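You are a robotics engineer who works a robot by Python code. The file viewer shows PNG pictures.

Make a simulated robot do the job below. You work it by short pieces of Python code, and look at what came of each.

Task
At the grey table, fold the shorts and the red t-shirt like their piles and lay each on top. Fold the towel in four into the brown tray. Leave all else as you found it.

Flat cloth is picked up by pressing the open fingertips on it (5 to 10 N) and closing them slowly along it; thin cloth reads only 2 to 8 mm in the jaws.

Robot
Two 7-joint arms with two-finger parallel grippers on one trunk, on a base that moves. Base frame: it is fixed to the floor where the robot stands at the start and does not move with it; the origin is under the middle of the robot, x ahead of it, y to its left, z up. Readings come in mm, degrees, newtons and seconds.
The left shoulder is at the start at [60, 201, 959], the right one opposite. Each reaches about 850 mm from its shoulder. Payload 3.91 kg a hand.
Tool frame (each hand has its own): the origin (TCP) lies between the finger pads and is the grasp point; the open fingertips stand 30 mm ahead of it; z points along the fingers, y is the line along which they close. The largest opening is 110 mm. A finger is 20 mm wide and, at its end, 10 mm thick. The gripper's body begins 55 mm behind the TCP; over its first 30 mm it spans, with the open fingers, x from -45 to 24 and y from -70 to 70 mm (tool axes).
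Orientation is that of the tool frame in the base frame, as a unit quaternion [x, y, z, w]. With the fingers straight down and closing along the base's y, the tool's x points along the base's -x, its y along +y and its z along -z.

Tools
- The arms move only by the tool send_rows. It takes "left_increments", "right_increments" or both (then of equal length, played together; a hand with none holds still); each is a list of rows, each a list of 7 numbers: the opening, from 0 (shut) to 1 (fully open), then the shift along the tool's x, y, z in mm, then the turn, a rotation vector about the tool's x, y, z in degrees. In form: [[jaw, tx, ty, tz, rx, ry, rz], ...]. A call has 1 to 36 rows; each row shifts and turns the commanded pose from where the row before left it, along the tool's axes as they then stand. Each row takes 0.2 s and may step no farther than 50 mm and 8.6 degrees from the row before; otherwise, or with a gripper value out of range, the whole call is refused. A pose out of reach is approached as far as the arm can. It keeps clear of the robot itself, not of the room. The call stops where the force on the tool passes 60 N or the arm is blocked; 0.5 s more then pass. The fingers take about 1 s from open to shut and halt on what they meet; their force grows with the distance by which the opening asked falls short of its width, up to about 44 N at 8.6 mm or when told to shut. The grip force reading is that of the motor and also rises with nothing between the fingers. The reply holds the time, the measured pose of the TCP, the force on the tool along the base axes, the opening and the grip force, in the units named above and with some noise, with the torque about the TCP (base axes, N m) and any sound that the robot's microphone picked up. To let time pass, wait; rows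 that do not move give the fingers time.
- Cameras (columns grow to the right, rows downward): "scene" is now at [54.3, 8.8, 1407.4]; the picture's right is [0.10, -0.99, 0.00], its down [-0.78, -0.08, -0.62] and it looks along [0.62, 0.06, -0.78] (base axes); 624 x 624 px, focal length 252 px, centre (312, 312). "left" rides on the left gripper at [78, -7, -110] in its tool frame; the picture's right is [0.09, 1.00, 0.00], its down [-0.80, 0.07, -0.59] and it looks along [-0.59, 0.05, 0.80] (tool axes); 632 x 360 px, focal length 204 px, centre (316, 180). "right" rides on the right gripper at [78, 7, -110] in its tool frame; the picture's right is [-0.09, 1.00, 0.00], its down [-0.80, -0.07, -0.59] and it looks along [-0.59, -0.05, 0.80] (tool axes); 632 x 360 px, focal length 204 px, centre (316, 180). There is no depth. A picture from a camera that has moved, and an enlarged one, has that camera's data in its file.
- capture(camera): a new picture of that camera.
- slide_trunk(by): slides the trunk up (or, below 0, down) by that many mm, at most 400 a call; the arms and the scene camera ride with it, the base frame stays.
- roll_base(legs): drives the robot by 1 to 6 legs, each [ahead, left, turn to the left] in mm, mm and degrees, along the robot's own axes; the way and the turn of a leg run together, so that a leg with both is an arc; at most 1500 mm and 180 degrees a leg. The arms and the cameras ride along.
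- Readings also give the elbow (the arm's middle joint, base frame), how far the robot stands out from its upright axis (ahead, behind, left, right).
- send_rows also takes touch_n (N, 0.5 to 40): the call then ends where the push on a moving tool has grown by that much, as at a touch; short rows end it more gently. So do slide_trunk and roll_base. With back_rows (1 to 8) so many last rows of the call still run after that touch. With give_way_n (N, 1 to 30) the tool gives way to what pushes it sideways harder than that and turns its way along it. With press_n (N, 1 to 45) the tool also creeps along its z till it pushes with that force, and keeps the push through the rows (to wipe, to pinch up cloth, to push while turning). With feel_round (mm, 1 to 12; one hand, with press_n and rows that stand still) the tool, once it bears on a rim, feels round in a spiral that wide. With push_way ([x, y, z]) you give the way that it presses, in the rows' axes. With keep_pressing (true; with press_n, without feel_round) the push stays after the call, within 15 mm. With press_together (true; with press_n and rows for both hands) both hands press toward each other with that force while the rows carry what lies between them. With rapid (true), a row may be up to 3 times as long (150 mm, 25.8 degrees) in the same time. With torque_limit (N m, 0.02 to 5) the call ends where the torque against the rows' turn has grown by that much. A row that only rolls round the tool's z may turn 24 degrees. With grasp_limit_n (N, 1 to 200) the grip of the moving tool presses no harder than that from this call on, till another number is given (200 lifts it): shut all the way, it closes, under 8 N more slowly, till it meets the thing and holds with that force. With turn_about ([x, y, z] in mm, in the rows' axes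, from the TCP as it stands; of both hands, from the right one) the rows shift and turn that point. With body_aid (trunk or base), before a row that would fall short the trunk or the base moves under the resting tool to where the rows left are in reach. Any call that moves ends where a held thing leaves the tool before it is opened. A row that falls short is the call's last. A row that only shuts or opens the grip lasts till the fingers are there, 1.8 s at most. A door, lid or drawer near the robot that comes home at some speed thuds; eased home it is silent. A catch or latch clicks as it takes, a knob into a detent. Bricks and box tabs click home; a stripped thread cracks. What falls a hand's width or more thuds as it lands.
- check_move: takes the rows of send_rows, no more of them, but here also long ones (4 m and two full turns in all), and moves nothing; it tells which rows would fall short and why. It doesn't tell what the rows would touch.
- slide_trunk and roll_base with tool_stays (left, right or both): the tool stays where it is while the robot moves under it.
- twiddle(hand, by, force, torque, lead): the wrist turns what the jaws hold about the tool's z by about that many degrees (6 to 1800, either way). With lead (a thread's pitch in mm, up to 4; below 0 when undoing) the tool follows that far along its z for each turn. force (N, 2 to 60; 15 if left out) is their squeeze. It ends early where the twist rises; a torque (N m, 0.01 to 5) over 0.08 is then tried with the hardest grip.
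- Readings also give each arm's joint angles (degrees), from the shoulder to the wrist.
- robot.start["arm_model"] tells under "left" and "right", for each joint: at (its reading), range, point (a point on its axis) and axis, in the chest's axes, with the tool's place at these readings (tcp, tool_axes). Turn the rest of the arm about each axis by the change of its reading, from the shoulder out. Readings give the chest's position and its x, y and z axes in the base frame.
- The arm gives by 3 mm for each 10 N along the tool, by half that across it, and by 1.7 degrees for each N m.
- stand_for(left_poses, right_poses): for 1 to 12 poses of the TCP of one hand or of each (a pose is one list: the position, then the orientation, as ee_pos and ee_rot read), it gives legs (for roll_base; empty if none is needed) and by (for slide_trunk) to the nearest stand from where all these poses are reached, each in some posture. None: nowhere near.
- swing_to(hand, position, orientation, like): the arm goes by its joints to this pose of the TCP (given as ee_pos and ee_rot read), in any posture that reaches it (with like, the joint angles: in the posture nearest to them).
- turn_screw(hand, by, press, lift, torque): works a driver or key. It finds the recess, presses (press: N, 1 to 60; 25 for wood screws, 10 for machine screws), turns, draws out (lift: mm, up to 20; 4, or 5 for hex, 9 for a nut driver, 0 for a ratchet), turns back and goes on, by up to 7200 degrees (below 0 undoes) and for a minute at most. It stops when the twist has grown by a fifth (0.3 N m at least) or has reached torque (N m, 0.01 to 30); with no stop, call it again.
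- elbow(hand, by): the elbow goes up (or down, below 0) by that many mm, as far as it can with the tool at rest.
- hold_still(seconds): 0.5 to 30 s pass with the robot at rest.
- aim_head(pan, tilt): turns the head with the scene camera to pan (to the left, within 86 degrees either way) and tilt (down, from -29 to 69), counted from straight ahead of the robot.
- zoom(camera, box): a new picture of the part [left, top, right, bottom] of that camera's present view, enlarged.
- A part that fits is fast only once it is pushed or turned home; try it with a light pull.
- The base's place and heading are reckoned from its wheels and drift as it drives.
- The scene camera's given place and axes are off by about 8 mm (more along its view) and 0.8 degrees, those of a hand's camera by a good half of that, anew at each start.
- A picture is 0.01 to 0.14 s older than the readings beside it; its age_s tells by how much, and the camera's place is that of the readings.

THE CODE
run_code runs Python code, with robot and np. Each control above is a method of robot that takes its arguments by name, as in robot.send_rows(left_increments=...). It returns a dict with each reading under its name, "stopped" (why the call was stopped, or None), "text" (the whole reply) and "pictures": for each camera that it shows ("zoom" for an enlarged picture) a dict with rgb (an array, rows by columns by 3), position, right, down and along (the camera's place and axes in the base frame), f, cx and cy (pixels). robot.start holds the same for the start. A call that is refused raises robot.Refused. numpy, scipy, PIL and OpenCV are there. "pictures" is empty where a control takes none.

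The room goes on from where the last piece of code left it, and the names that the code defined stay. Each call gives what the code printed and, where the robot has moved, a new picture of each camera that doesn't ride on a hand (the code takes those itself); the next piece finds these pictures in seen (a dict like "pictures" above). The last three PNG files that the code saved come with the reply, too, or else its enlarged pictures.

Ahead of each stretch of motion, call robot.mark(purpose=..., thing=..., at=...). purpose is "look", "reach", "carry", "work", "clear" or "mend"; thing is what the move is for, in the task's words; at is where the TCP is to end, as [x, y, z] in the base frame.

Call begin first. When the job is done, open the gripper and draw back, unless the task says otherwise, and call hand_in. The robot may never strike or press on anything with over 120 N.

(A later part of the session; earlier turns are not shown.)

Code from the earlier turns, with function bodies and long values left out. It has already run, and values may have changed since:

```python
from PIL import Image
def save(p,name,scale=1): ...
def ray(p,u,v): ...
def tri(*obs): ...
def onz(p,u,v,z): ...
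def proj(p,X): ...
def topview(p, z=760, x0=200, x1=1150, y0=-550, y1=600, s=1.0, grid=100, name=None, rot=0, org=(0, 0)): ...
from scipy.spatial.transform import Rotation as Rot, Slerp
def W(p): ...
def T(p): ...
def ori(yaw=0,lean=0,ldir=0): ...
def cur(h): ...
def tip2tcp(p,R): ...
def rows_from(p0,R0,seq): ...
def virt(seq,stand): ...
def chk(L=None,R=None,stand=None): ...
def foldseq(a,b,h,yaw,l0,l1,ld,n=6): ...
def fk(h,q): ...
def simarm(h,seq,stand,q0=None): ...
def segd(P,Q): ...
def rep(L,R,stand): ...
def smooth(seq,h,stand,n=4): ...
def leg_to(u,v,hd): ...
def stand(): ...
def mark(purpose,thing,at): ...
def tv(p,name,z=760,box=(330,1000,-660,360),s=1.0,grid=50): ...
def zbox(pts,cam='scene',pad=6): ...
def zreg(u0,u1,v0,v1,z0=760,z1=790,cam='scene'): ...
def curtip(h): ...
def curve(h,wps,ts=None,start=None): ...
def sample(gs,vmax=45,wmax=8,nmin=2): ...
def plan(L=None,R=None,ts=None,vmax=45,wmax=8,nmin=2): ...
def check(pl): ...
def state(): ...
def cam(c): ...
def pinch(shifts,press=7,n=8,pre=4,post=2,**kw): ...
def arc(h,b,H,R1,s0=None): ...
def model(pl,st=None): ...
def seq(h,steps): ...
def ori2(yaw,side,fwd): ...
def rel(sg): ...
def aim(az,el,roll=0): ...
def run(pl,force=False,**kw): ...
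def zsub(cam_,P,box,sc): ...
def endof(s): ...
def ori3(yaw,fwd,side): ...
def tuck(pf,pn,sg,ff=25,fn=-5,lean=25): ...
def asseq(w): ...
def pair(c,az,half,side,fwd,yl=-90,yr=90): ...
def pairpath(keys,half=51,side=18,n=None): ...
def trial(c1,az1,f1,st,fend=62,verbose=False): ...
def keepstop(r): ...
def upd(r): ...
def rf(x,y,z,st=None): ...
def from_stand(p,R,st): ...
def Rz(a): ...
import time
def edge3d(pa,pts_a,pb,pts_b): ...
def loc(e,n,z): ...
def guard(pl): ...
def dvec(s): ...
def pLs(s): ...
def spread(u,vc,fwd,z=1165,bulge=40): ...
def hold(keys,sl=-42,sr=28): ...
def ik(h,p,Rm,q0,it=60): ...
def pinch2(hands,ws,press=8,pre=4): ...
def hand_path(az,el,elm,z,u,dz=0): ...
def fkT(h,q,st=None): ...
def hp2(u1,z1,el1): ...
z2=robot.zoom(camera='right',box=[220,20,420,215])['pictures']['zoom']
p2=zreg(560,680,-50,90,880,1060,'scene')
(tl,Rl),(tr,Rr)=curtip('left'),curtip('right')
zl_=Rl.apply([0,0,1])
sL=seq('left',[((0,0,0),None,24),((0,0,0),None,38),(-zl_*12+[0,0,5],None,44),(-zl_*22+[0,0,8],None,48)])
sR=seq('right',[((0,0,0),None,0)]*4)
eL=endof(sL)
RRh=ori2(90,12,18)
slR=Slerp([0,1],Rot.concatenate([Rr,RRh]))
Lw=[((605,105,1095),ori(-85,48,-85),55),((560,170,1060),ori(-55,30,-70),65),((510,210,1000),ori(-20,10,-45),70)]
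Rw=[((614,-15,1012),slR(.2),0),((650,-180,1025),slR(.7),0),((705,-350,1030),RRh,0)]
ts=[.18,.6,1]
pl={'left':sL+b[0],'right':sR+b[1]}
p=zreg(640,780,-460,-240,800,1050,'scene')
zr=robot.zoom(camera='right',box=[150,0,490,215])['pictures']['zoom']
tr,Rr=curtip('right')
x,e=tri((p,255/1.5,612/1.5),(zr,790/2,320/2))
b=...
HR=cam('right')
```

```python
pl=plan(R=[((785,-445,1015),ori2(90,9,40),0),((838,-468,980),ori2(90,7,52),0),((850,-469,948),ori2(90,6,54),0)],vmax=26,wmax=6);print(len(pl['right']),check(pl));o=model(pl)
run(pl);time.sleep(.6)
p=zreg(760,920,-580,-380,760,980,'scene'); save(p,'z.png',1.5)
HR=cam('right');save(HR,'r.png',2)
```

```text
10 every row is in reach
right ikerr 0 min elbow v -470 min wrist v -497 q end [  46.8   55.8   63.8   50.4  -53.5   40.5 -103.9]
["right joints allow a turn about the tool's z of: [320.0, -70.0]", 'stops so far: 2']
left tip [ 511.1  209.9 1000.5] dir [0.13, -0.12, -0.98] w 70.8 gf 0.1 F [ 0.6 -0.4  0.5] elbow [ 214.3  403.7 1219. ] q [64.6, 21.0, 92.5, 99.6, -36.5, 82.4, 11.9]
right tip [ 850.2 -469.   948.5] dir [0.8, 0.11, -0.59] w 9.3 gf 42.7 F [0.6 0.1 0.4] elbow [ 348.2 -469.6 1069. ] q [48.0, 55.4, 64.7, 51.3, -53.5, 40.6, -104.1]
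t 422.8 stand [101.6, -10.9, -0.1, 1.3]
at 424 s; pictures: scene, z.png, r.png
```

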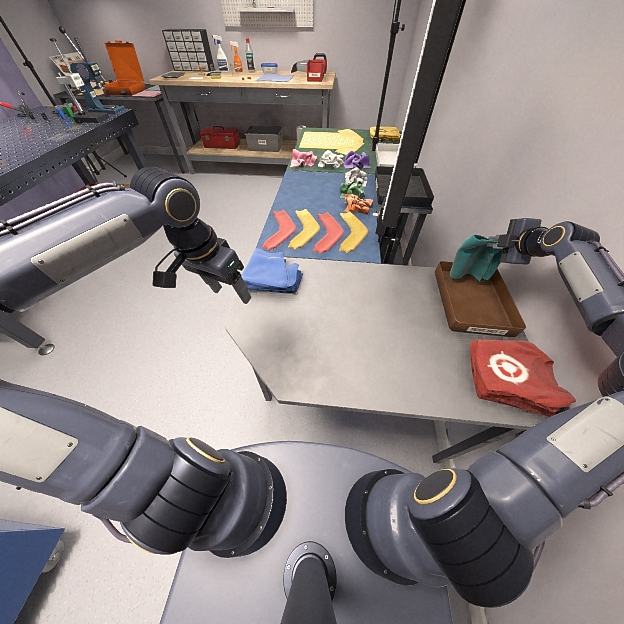

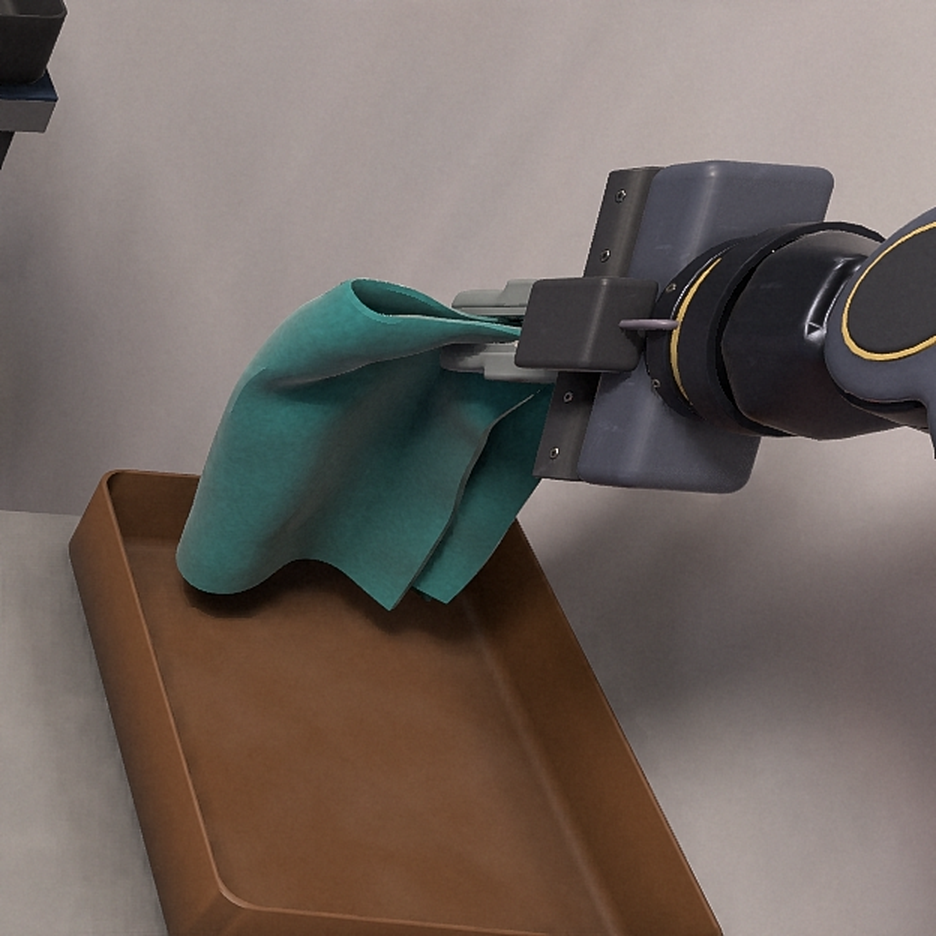

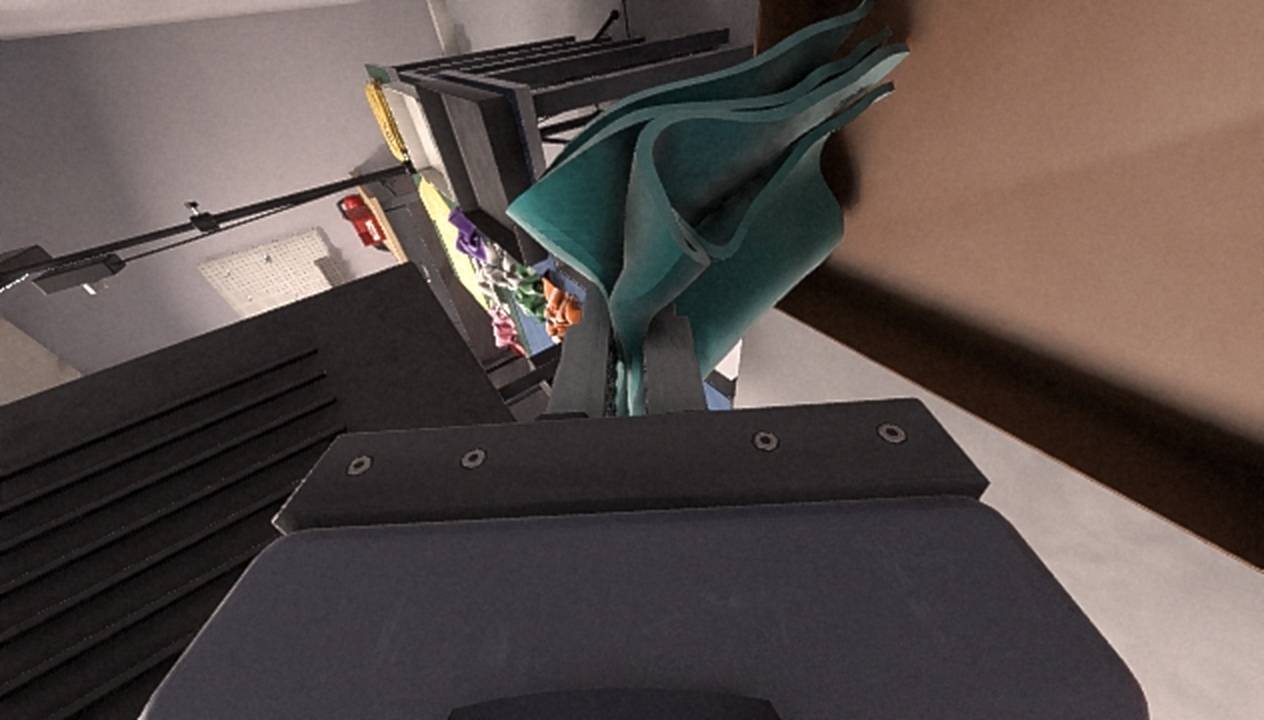

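```python
x,e=tri((p,391/1.5,610/1.5),(HR,892/2,88/2));print('outer corner',T(x).round(0),e)
x,e=tri((p,222/1.5,594/1.5),(HR,843/2,228/2));print('ridge bottom',T(x).round(0),e)
Rw=[((868,-469,934),ori2(90,6,54),0),((845,-469,920),ori2(90,6,54),0),((800,-469,898),ori2(90,6,52),0),((758,-469,858),ori2(90,6,47),0),((730,-469,822),ori2(90,6,41),0),((716,-469,799),ori2(90,6,38),0)]
pl=plan(R=Rw,vmax=16,wmax=6);print(len(pl['right']),check(pl));o=model(pl)
run(pl);time.sleep(.3)
p=zreg(630,920,-590,-380,760,860,'scene'); save(p,'z.png',1.5)
HR=cam('right');save(HR,'r.png',2)
```

```text
outer corner [ 849. -518.  790.] [3.2, 3.2]
ridge bottom [ 858. -444.  784.] [2.0, 2.0]
16 every row is in reach
right ikerr 0 min elbow v -506 min wrist v -494 q end [ 63.5  50.8  56.3  79.7 -55.8  33.9 -94.7]
Traceback (most recent call last):
  File "code157", line 5, in <module>
    run(pl);time.sleep(.3)
    ~~~^^^^
  File "code42", line 18, in run
    guard(pl);return _run(pl,force=force,**kw)
    ~~~~~^^^^
  File "code124", line 6, in guard
    _guard0(pl)
    ~~~~~~~^^^^
  File "code42", line 10, in guard
    if ev<-505 or wv<-550 or ez<900: raise RuntimeError(f'{h}: elbow v {ev:.0f} wrist v {wv:.0f} elbow z {ez:.0f}')
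                                     ^^^^^^^^^^^^^^^^^^^^^^^^^^^^^^^^^^^^^^^^^^^^^^^^^^^^^^^^^^^^^^^^^^^^^^^^^^^^^^
RuntimeError: right: elbow v -506 wrist v -494 elbow z 1053
at 424 s; pictures: scene
```

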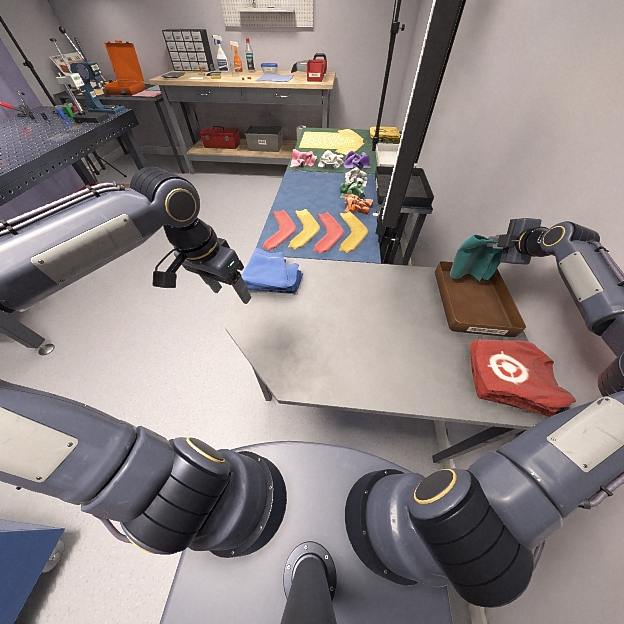

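```python
Rw=[((868,-469,934),ori2(90,5,54),0),((845,-469,920),ori2(90,4,54),0),((800,-469,898),ori2(90,3,52),0),((758,-469,858),ori2(90,2,47),0),((730,-469,822),ori2(90,1,41),0),((716,-469,799),ori2(90,1,38),0)]
pl=plan(R=Rw,vmax=16,wmax=6);o=model(pl)
run(pl);time.sleep(.3)
p=zreg(630,920,-590,-380,760,860,'scene'); save(p,'z.png',1.5)
HR=cam('right');save(HR,'r.png',2)
```

```text
right ikerr 0 min elbow v -492 min wrist v -493 q end [ 57.1  45.   44.8  82.9 -55.9  27.  -87.7]
["right joints allow a turn about the tool's z of: [350.0, -90.0]", 'stops so far: 2']
left tip [ 511.   209.9 1000.5] dir [0.13, -0.12, -0.98] w 70.8 gf 0.0 F [ 0.3 -0.2  0.5] elbow [ 214.3  403.7 1218. ] q [64.4, 21.0, 92.4, 99.4, -36.5, 82.6, 11.9]
right tip [ 716.7 -469.6  798.8] dir [0.62, 0.01, -0.78] w 9.3 gf 42.3 F [ 1.  -0.1  0. ] elbow [ 283.  -488.1 1109. ] q [60.0, 45.7, 48.8, 83.8, -60.7, 27.9, -85.0]
t 427.7 stand [101.6, -10.9, -0.1, 0.2]
at 428 s; pictures: scene, z.png, r.png
```

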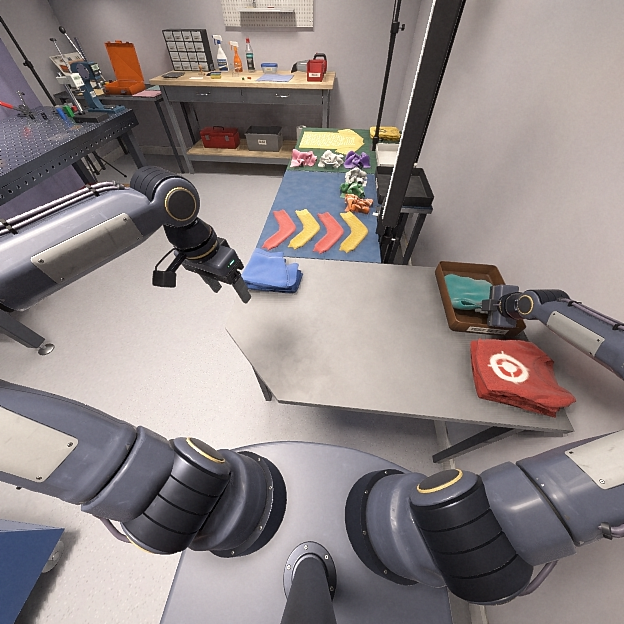

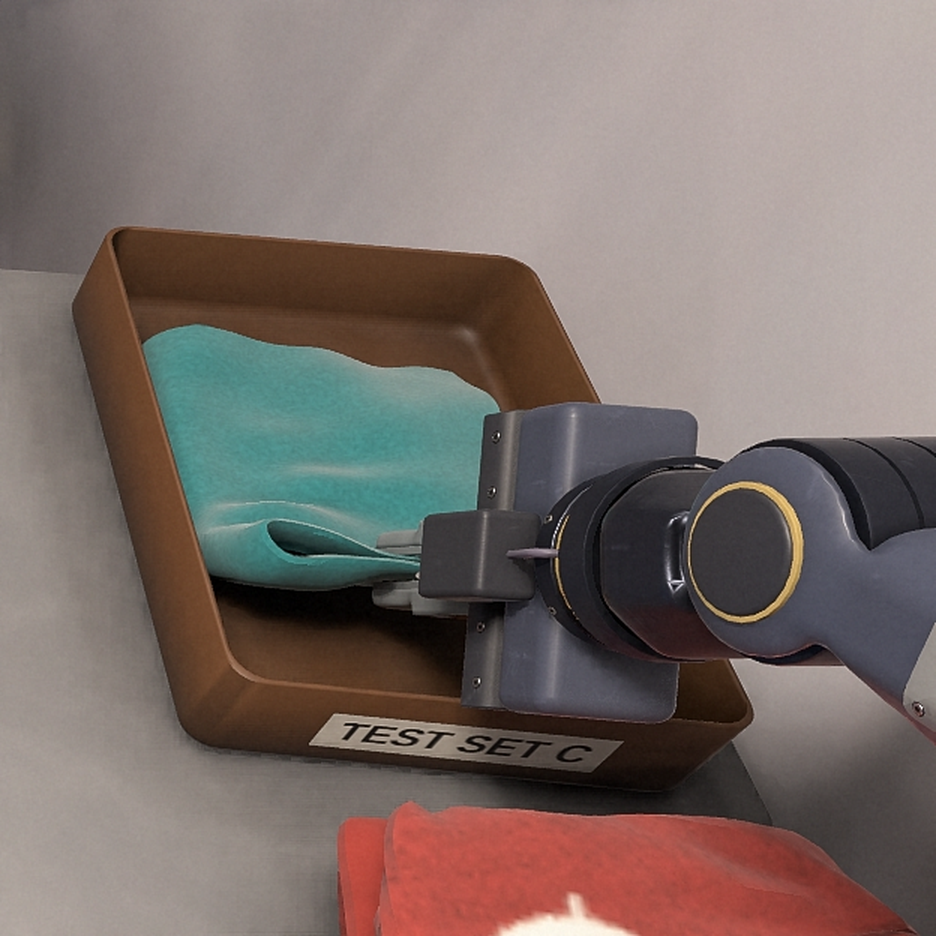

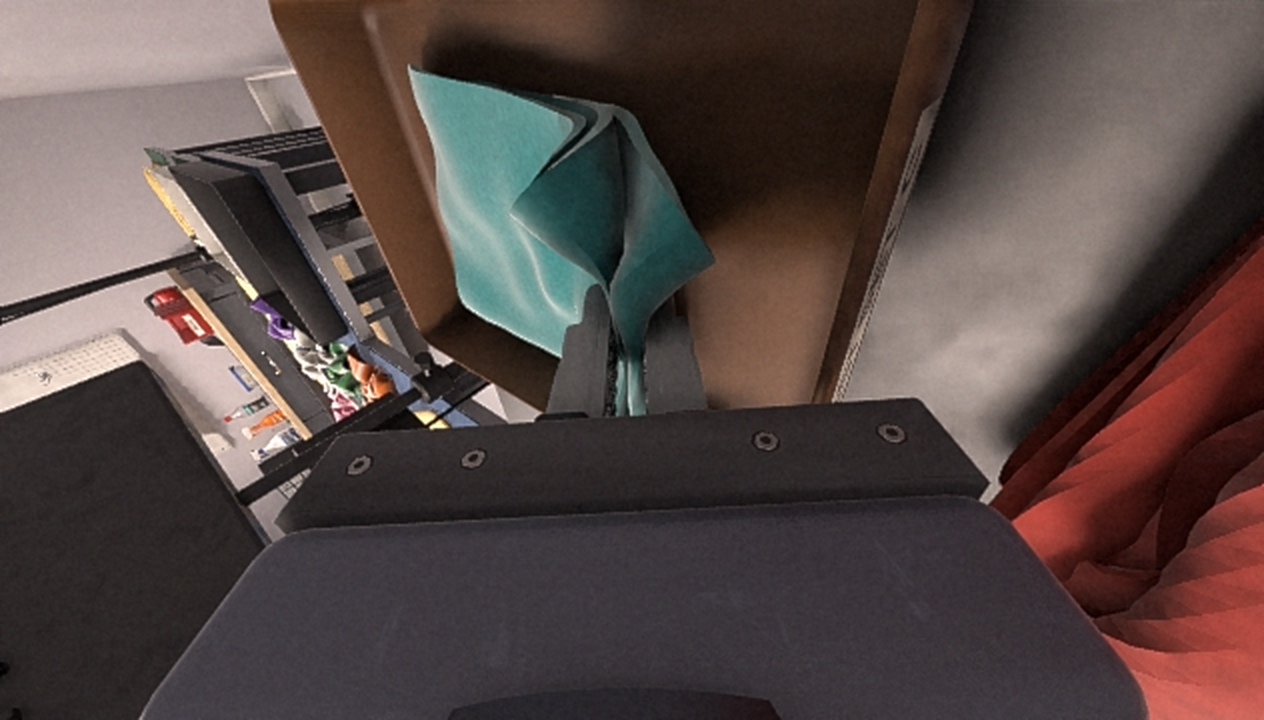

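```python
tr,Rr=curtip('right');zr_=Rr.apply([0,0,1]);up_=np.array([0.788,0,0.616])
s=seq('right',[((-4,0,-4),None,0),((-4,0,-5),None,0),(up_*4,None,18),(up_*4,None,28),((0,0,0),None,28),(-zr_*10+[-3,0,0],None,28),(-zr_*14+[-4,0,0],None,28),(-zr_*18+[-3,0,0],None,28),(-zr_*22+[0,0,8],None,30),(-zr_*15+[0,0,18],None,30)])
mark('clear','towel',(640,-469,900))
o=model({'right':s})
run({'right':s});time.sleep(.5)
p=zreg(630,920,-590,-380,760,860,'scene'); save(p,'z.png',1.5)
HR=cam('right');save(HR,'r.png',2)
```

```text
right ikerr 0 min elbow v -491 min wrist v -473 q end [ 70.4  30.9  56.7  92.7 -45.3  31.1 -93.7]
["right joints allow a turn about the tool's z of: [340.0, -90.0]", 'stops so far: 2']
left tip [ 511.   210.  1000.4] dir [0.13, -0.12, -0.98] w 70.8 gf 0.1 F [ 0.3 -0.4  0.3] elbow [ 214.3  403.7 1218. ] q [64.2, 21.1, 92.2, 99.5, -36.6, 82.5, 11.9]
right tip [ 655.9 -470.5  882.7] dir [0.62, 0.01, -0.79] w 28.4 gf 0.1 F [0.5 0.  0.5] elbow [ 212.5 -473.5 1166. ] q [74.0, 32.9, 62.3, 92.9, -50.2, 33.5, -90.9]
t 430.2 stand [101.6, -10.9, -0.1, 1.0]
at 430 s; pictures: scene, z.png, r.png
```

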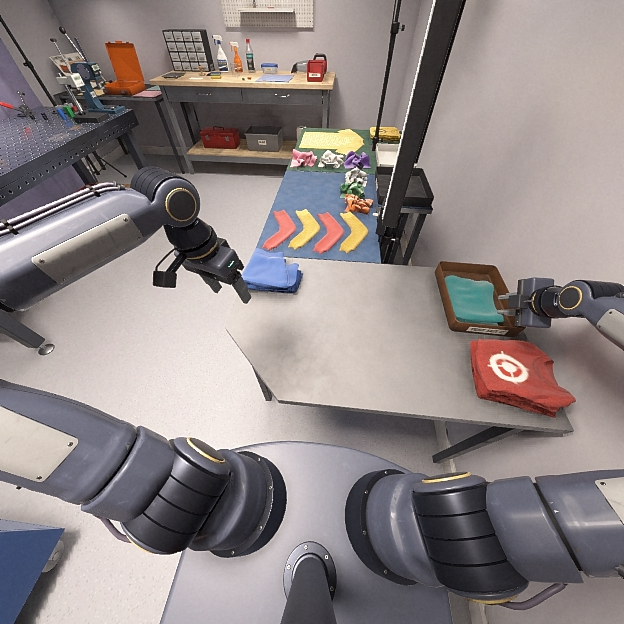

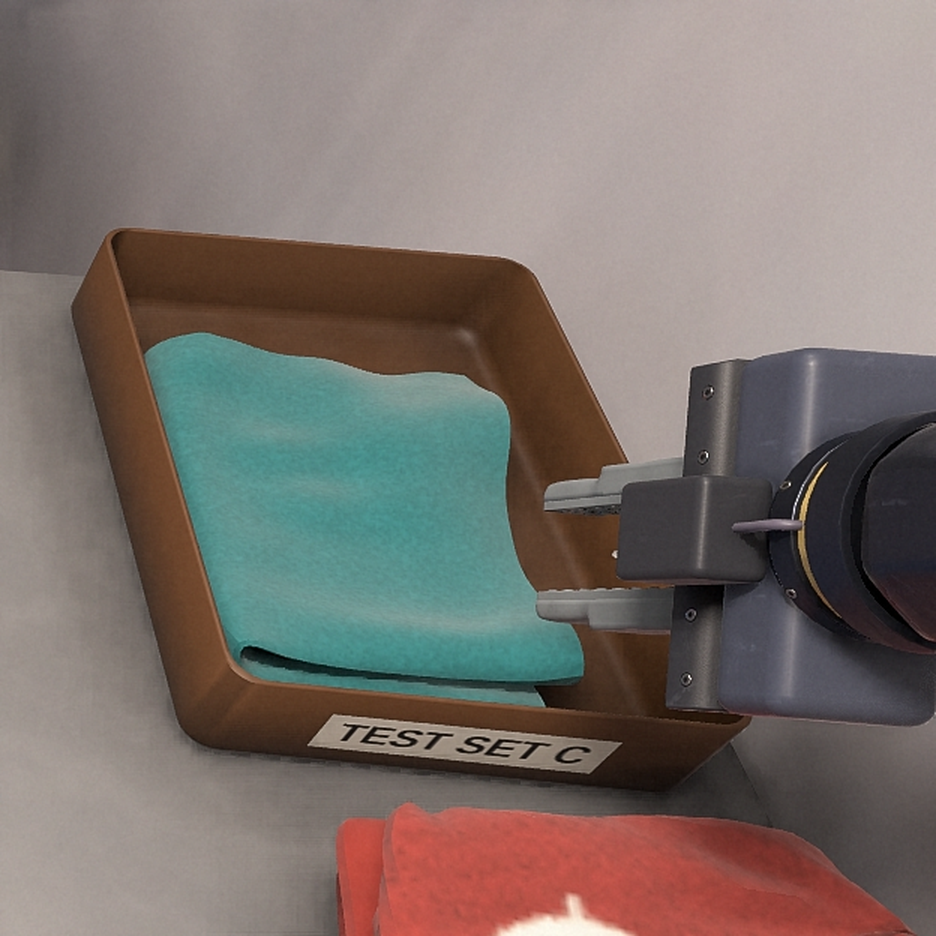

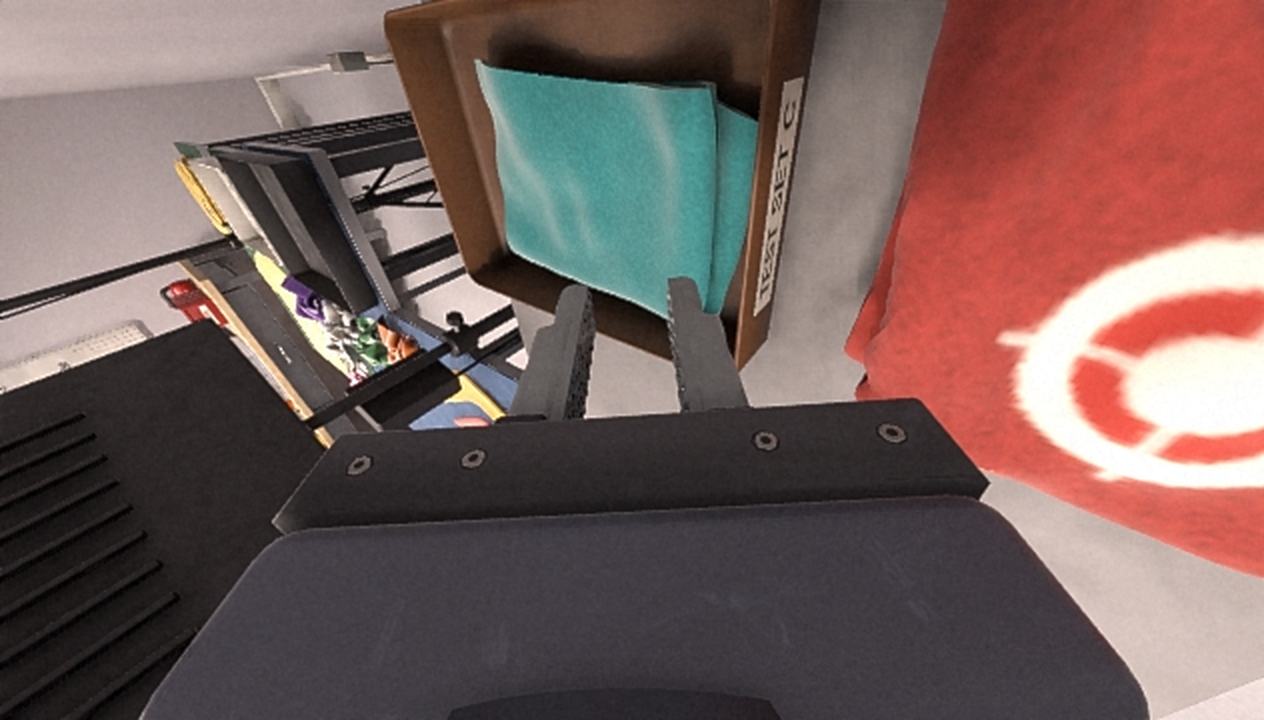

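```python
zr=robot.zoom(camera='right',box=[215,10,405,170])['pictures']['zoom'];save(zr,'zr.png',2)
for nm,o in dict(nearR=((p,583/1.5,672/1.5),(HR,715/2,85/2)),farR=((p,505/1.5,400/1.5),(HR,478/2,62/2))).items():
    x,e=tri(*o);print(nm,T(x).round(0),e)
tv(HR,'t.png',785,box=(620,940,-600,-360),s=3,grid=20)
tv(p,'t2.png',785,box=(620,940,-600,-360),s=3,grid=20)
```

```text
nearR [ 672. -535.  791.] [0.6, 0.6]
farR [ 825. -552.  801.] [3.9, 3.9]
at 430 s; pictures: zr.png, t.png, t2.png
```

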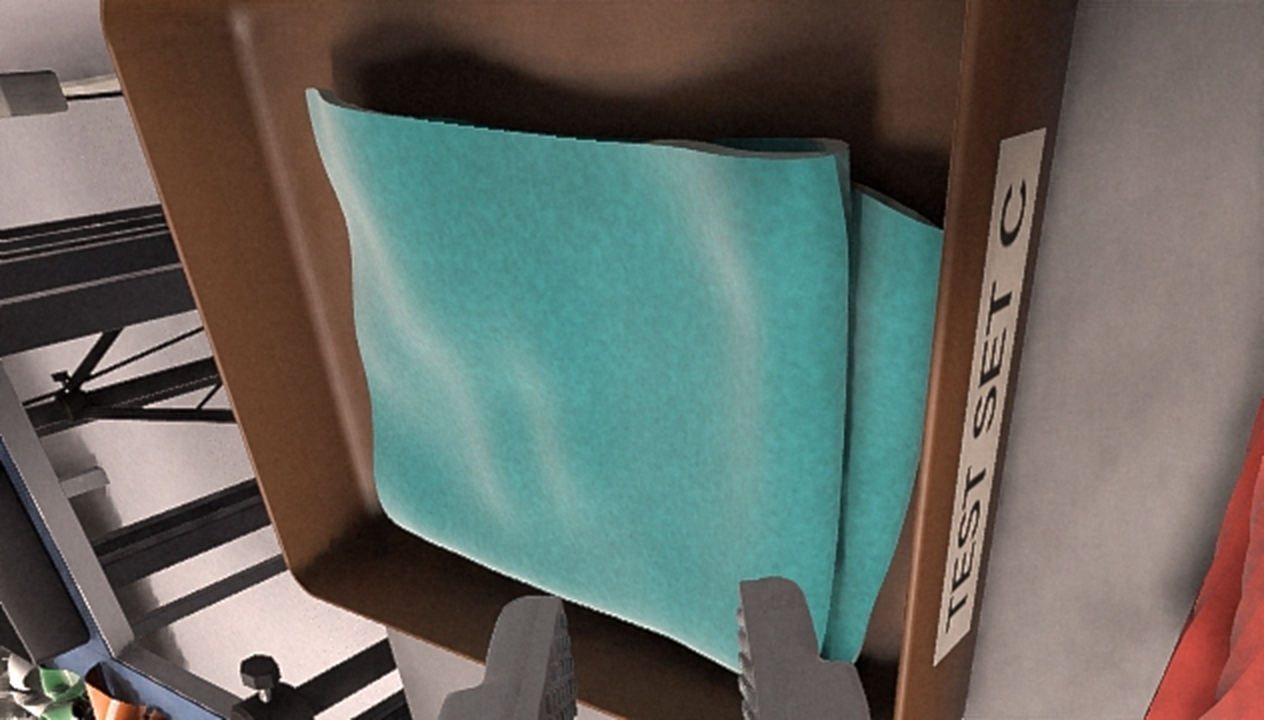

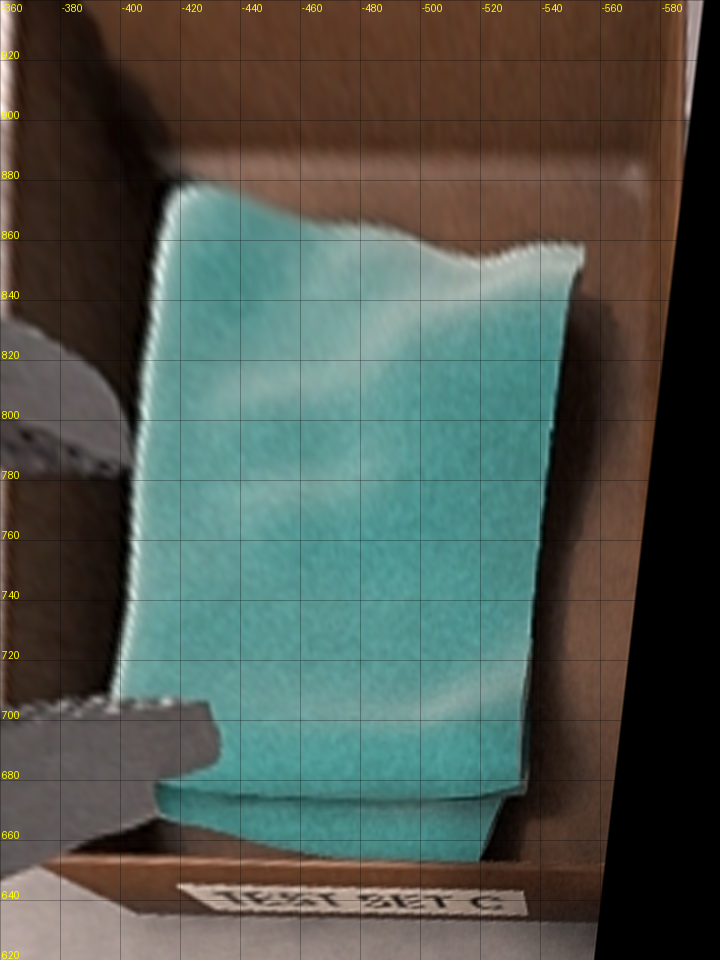

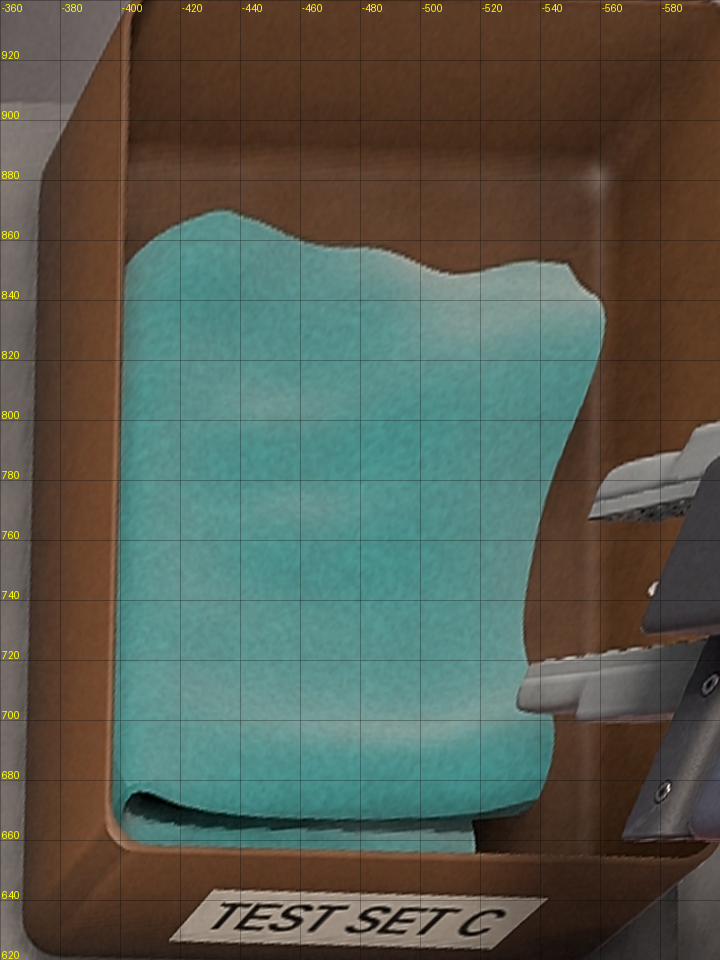

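```python
q=zreg(780,900,-580,-460,760,810,'scene');save(q,'z.png',1.4)
zr=robot.zoom(camera='right',box=[222,14,312,74])['pictures']['zoom'];a=np.clip((zr['rgb']/255.)**0.6*255,0,255).astype(np.uint8);Image.fromarray(a).resize((1264,720),Image.LANCZOS).save('zr.png')
print(T(zr['position']))
```

```text
[ 563.9 -550.4  987.6]
at 430 s; pictures: z.png, zr.png
```

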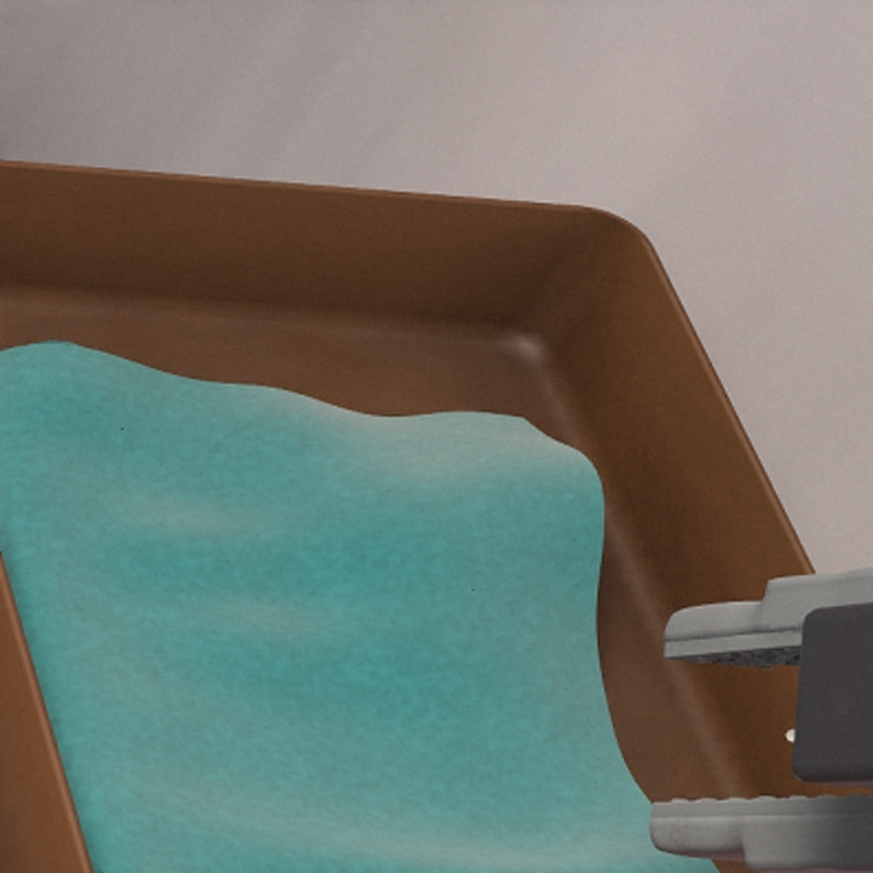

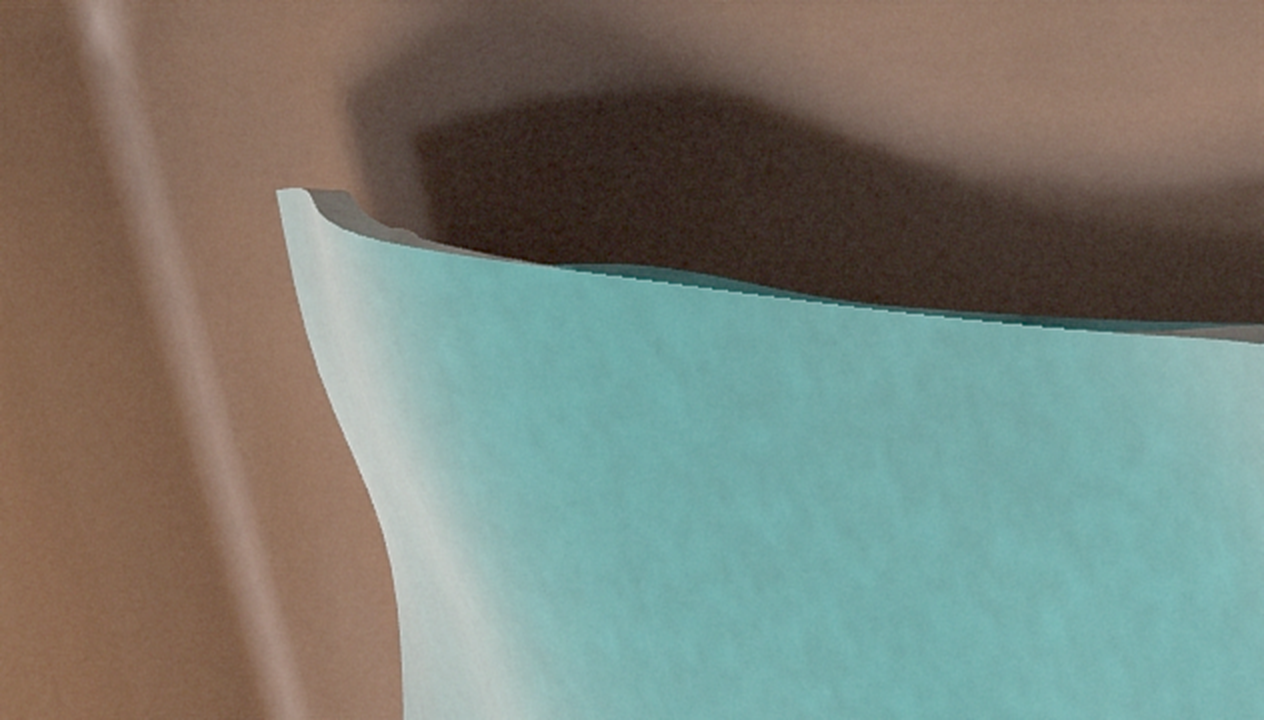

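```python
x,e=tri((q,524/1.4,417/1.4),(zr,277/2,190/2));print('top corner',T(x).round(0),e)
Rl_=ori2(90,-3,52)
pl=plan(R=[((745,-500,880),ori2(90,-1,46),30),((835,-527,845),Rl_,30)],vmax=30);print(check(pl));o=model(pl)
print('camera',(pl['right'][-1][0]+Rl_.apply([78,7,-110])).round(0))
guard(pl)
```

```text
top corner [ 859. -554.  781.] [2.0, 2.0]
every row is in reach
right ikerr 0 min elbow v -490 min wrist v -515 q end [ 50.5  59.5  53.2  55.  -60.7  27.9 -96.8]
camera [ 717. -598.  928.]
Traceback (most recent call last):
  File "code162", line 5, in <module>
    guard(pl)
    ~~~~~^^^^
  File "code124", line 6, in guard
    _guard0(pl)
    ~~~~~~~^^^^
  File "code42", line 16, in guard
    if q[1]-rad<-632: raise RuntimeError(f'{h}: near the wall {q}')
                      ^^^^^^^^^^^^^^^^^^^^^^^^^^^^^^^^^^^^^^^^^^^^^
RuntimeError: right: near the wall [ 712.3 -602.2  941. ]
at 430 s; pictures: scene
```

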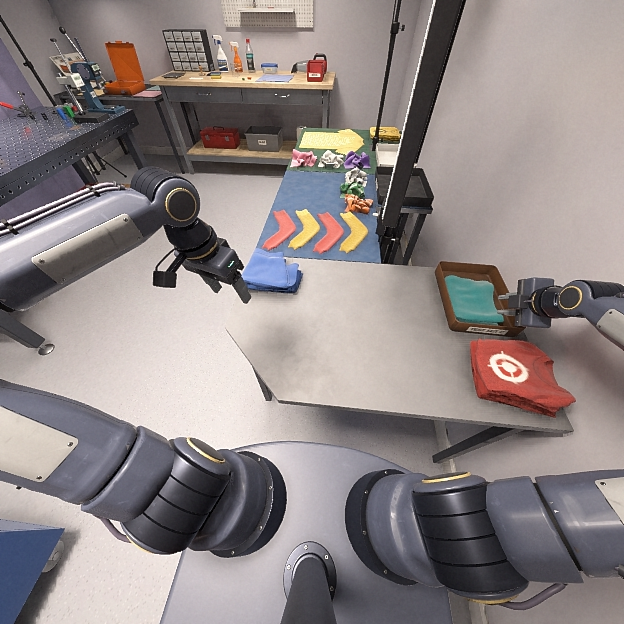

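```python
pl=plan(R=[((745,-498,880),ori2(90,-1,46),30),((835,-524,842),Rl_,30)],vmax=30)
mark('look','towel',(817,-523,860))
run(pl)
HR=cam('right');save(HR,'r.png',2)
zr=robot.zoom(camera='right',box=[250,10,490,150])['pictures']['zoom'];a=np.clip((zr['rgb']/255.)**0.7*255,0,255).astype(np.uint8);Image.fromarray(a).resize((1264,720),Image.LANCZOS).save('zr.png')
```

```text
["right joints allow a turn about the tool's z of: [340.0, -80.0]", 'stops so far: 2']
left tip [ 511.   209.8 1000.5] dir [0.13, -0.12, -0.98] w 70.8 gf 0.1 F [ 0.3 -0.3 -0.1] elbow [ 214.3  403.7 1219. ] q [64.6, 21.0, 92.5, 99.6, -36.5, 82.5, 11.9]
right tip [ 835.9 -524.9  841.4] dir [0.79, -0.05, -0.61] w 28.4 gf 0.0 F [ 0.6 -0.1  0.2] elbow [ 343.1 -482.6 1045. ] q [51.4, 59.2, 53.5, 56.3, -60.8, 27.0, -96.4]
t 432.1 stand [101.6, -10.9, -0.1, 1.0]
at 432 s; pictures: scene, r.png, zr.png
```

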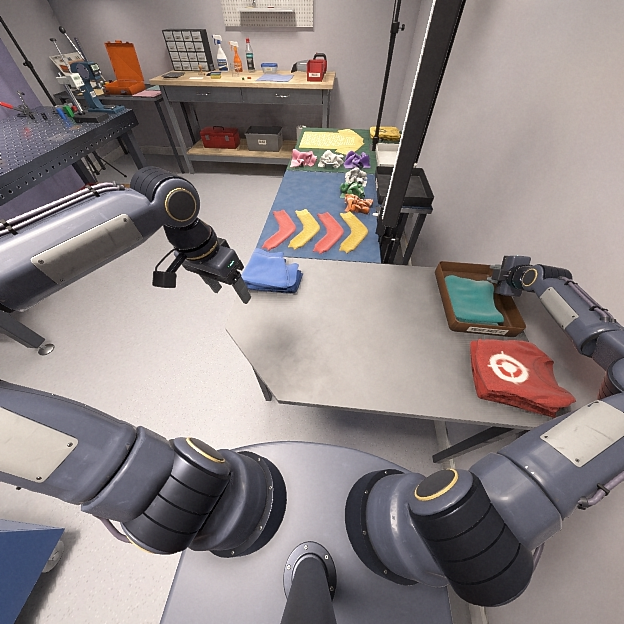

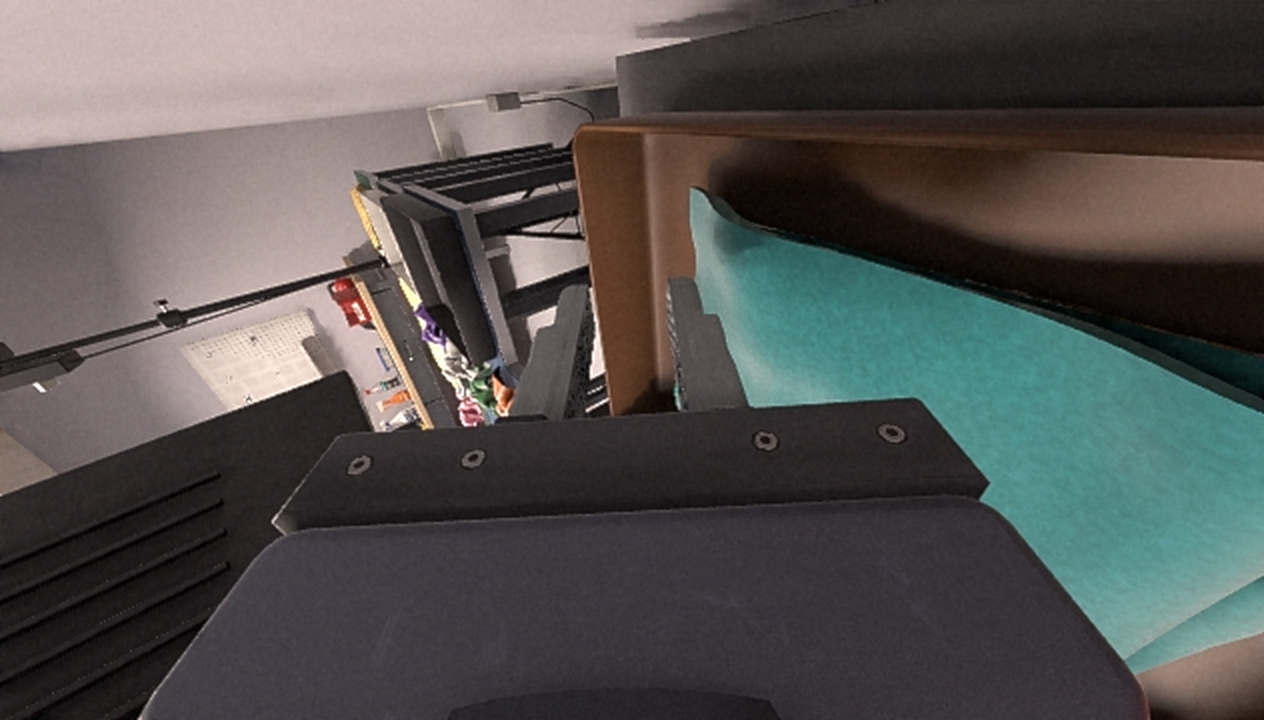

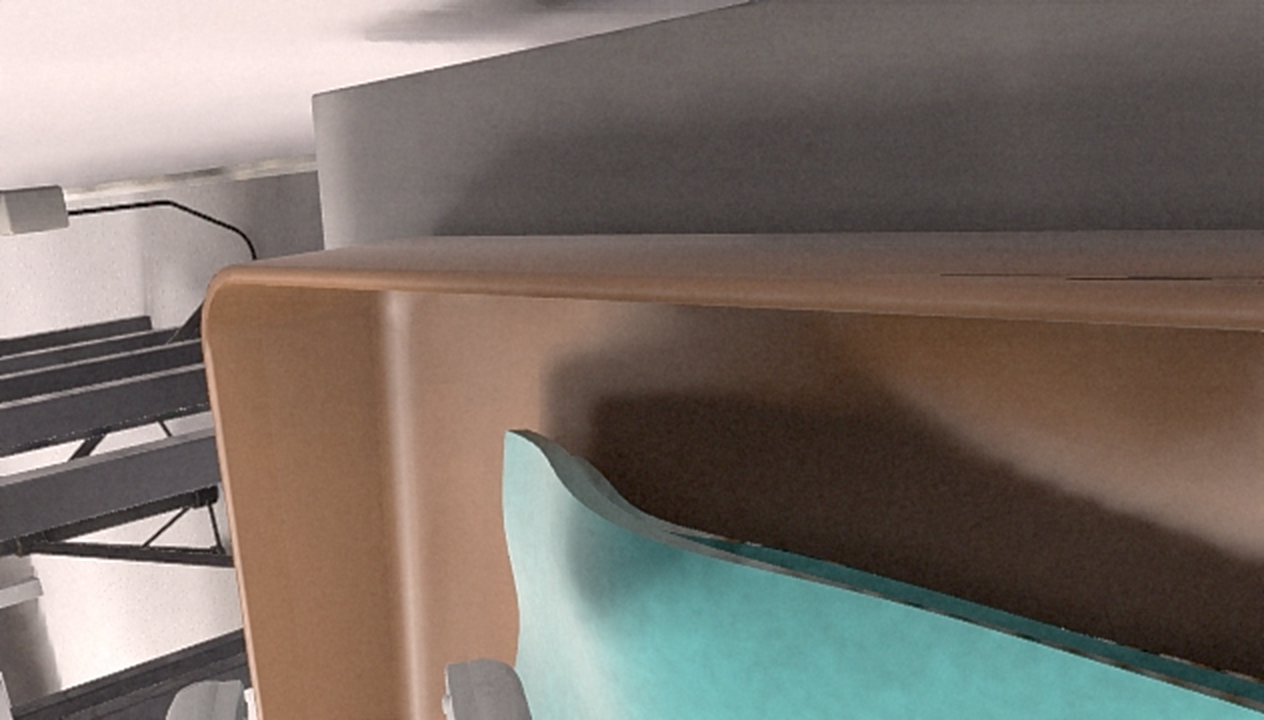

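```python
Rp=ori(-3,30,-3);(tr,Rr)=curtip('right');slR=Slerp([0,1],Rot.concatenate([Rr,Rp]))
pl=plan(R=[((815,-500,862),slR(.45),40),((785,-489,838),Rp,44),((783,-489,812),Rp,44)],ts=[.42,.85,1],vmax=25,wmax=8.3);print(len(pl['right']),check(pl));o=model(pl)
mark('mend','towel',(770,-489,810))
run(pl,quiet=True)
r=run(plan(R=[((783,-489,770),Rp,44)],vmax=5),touch_n=4)
p=zreg(630,920,-590,-380,760,860,'scene'); save(p,'z.png',1.3)
HR=cam('right');save(HR,'r.png',2)
```

```text
14 every row is in reach
right ikerr 0 min elbow v -479 min wrist v -507 q end [ 24.1  49.1  -1.5  55.2  -5.8  39.8 -24. ]
["right joints allow a turn about the tool's z of: [220.0, -170.0]", 'stops so far: 2']
STOPPED stopped in row 9 (right hand): the force on the tool changed by as much as was asked; the commanded pose now lies on the row's line, as far along as the tool got
["right joints allow a turn about the tool's z of: [220.0, -170.0]", 'stops so far: 2', "stopped in row 9 (right hand): the force on the tool changed by as much as was asked; the commanded pose now lies on the row's line, as far along as the tool got"]
left tip [ 511.   210.1 1000.4] dir [0.13, -0.12, -0.98] w 70.8 gf 0.0 F [ 0.3 -0.3  0.2] elbow [ 214.3  403.7 1219. ] q [64.4, 21.1, 92.4, 99.6, -36.5, 82.4, 11.9]
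right tip [ 783.1 -488.8  783.7] dir [0.5, -0.03, -0.86] w 43.2 gf 0.0 F [ 0.6 -0.2  3.9] elbow [ 369.7 -444.7 1087. ] q [40.4, 53.7, 31.5, 57.3, -43.4, 41.1, -5.7]
t 437.6 stand [101.6, -10.9, -0.1, 1.3]
at 438 s; pictures: scene, z.png, r.png
```

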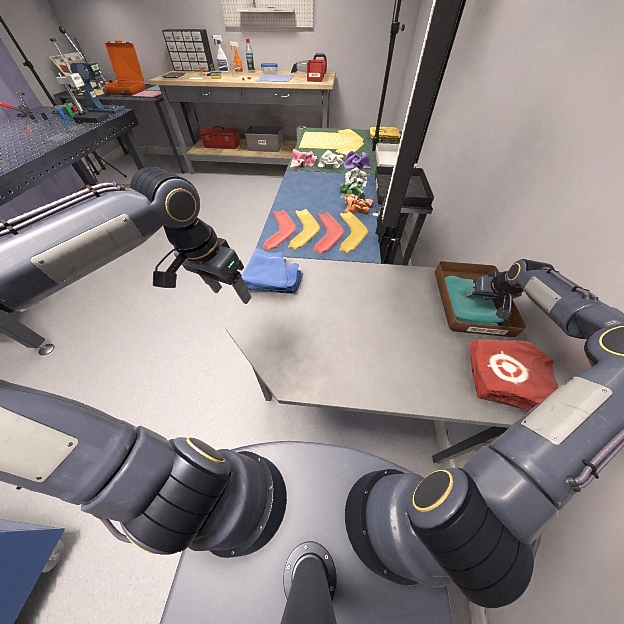

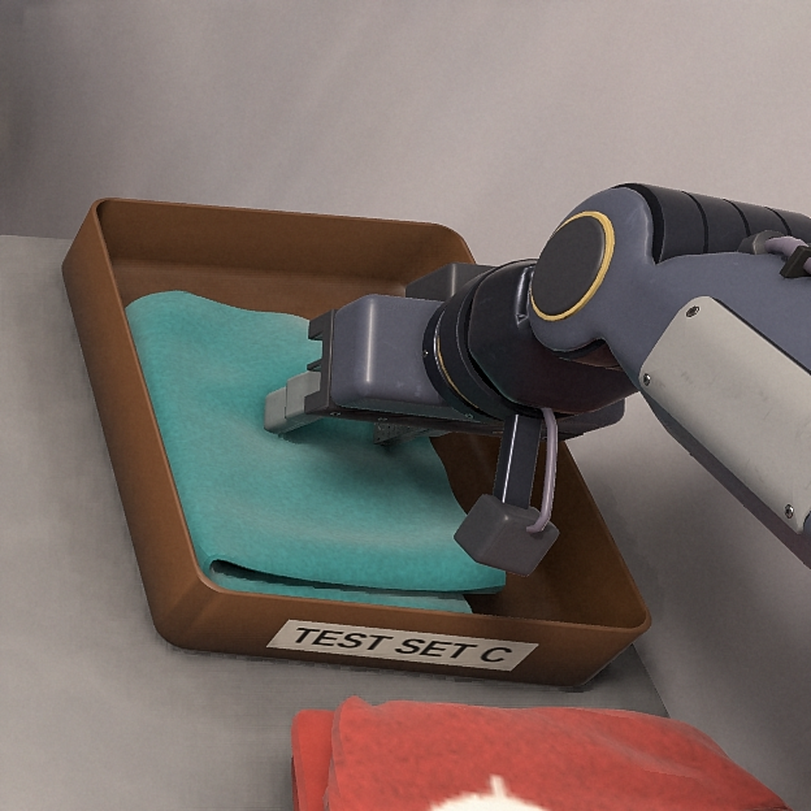

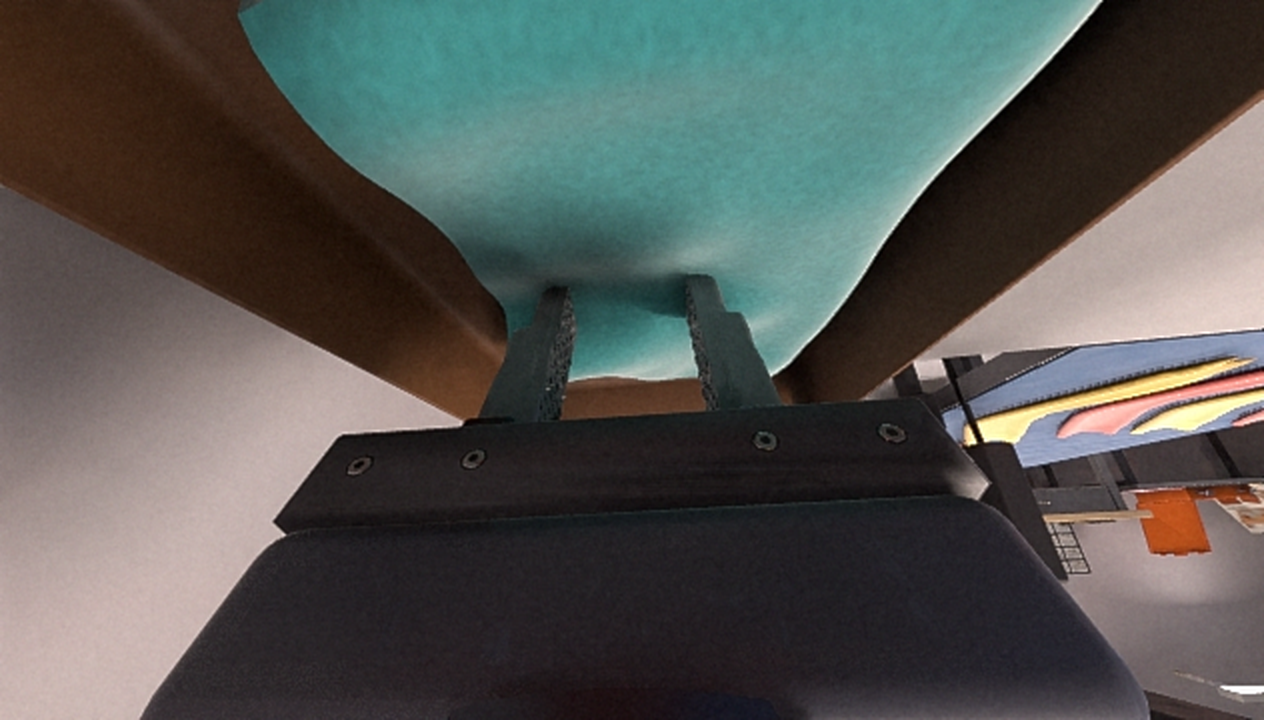

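```python
print(state())
print(curtip('right'))
p=zreg(630,920,-590,-380,760,860)
save(p,'a.png',1)
p2=cam('right'); save(p2,'b.png',2)
```

```text
left tip [ 511.   210.1 1000.4] dir [0.13, -0.12, -0.98] w 70.8 gf 0.0 F [ 0.3 -0.3  0.2] elbow [ 214.3  403.7 1219. ] q [64.4, 21.1, 92.4, 99.6, -36.5, 82.4, 11.9]
right tip [ 783.1 -488.8  783.7] dir [0.5, -0.03, -0.86] w 43.2 gf 0.0 F [ 0.6 -0.2  3.9] elbow [ 369.7 -444.7 1087. ] q [40.4, 53.7, 31.5, 57.3, -43.4, 41.1, -5.7]
t 437.6 stand [101.6, -10.9, -0.1, 1.3]
None
(array([ 783.1, -488.8,  783.7]), Rotation.from_matrix(array([[-0.9,  0.1,  0.5],
                            [ 0.1,  1. , -0. ],
                            [-0.5,  0. , -0.9]])))
at 438 s; pictures: a.png, b.png
```

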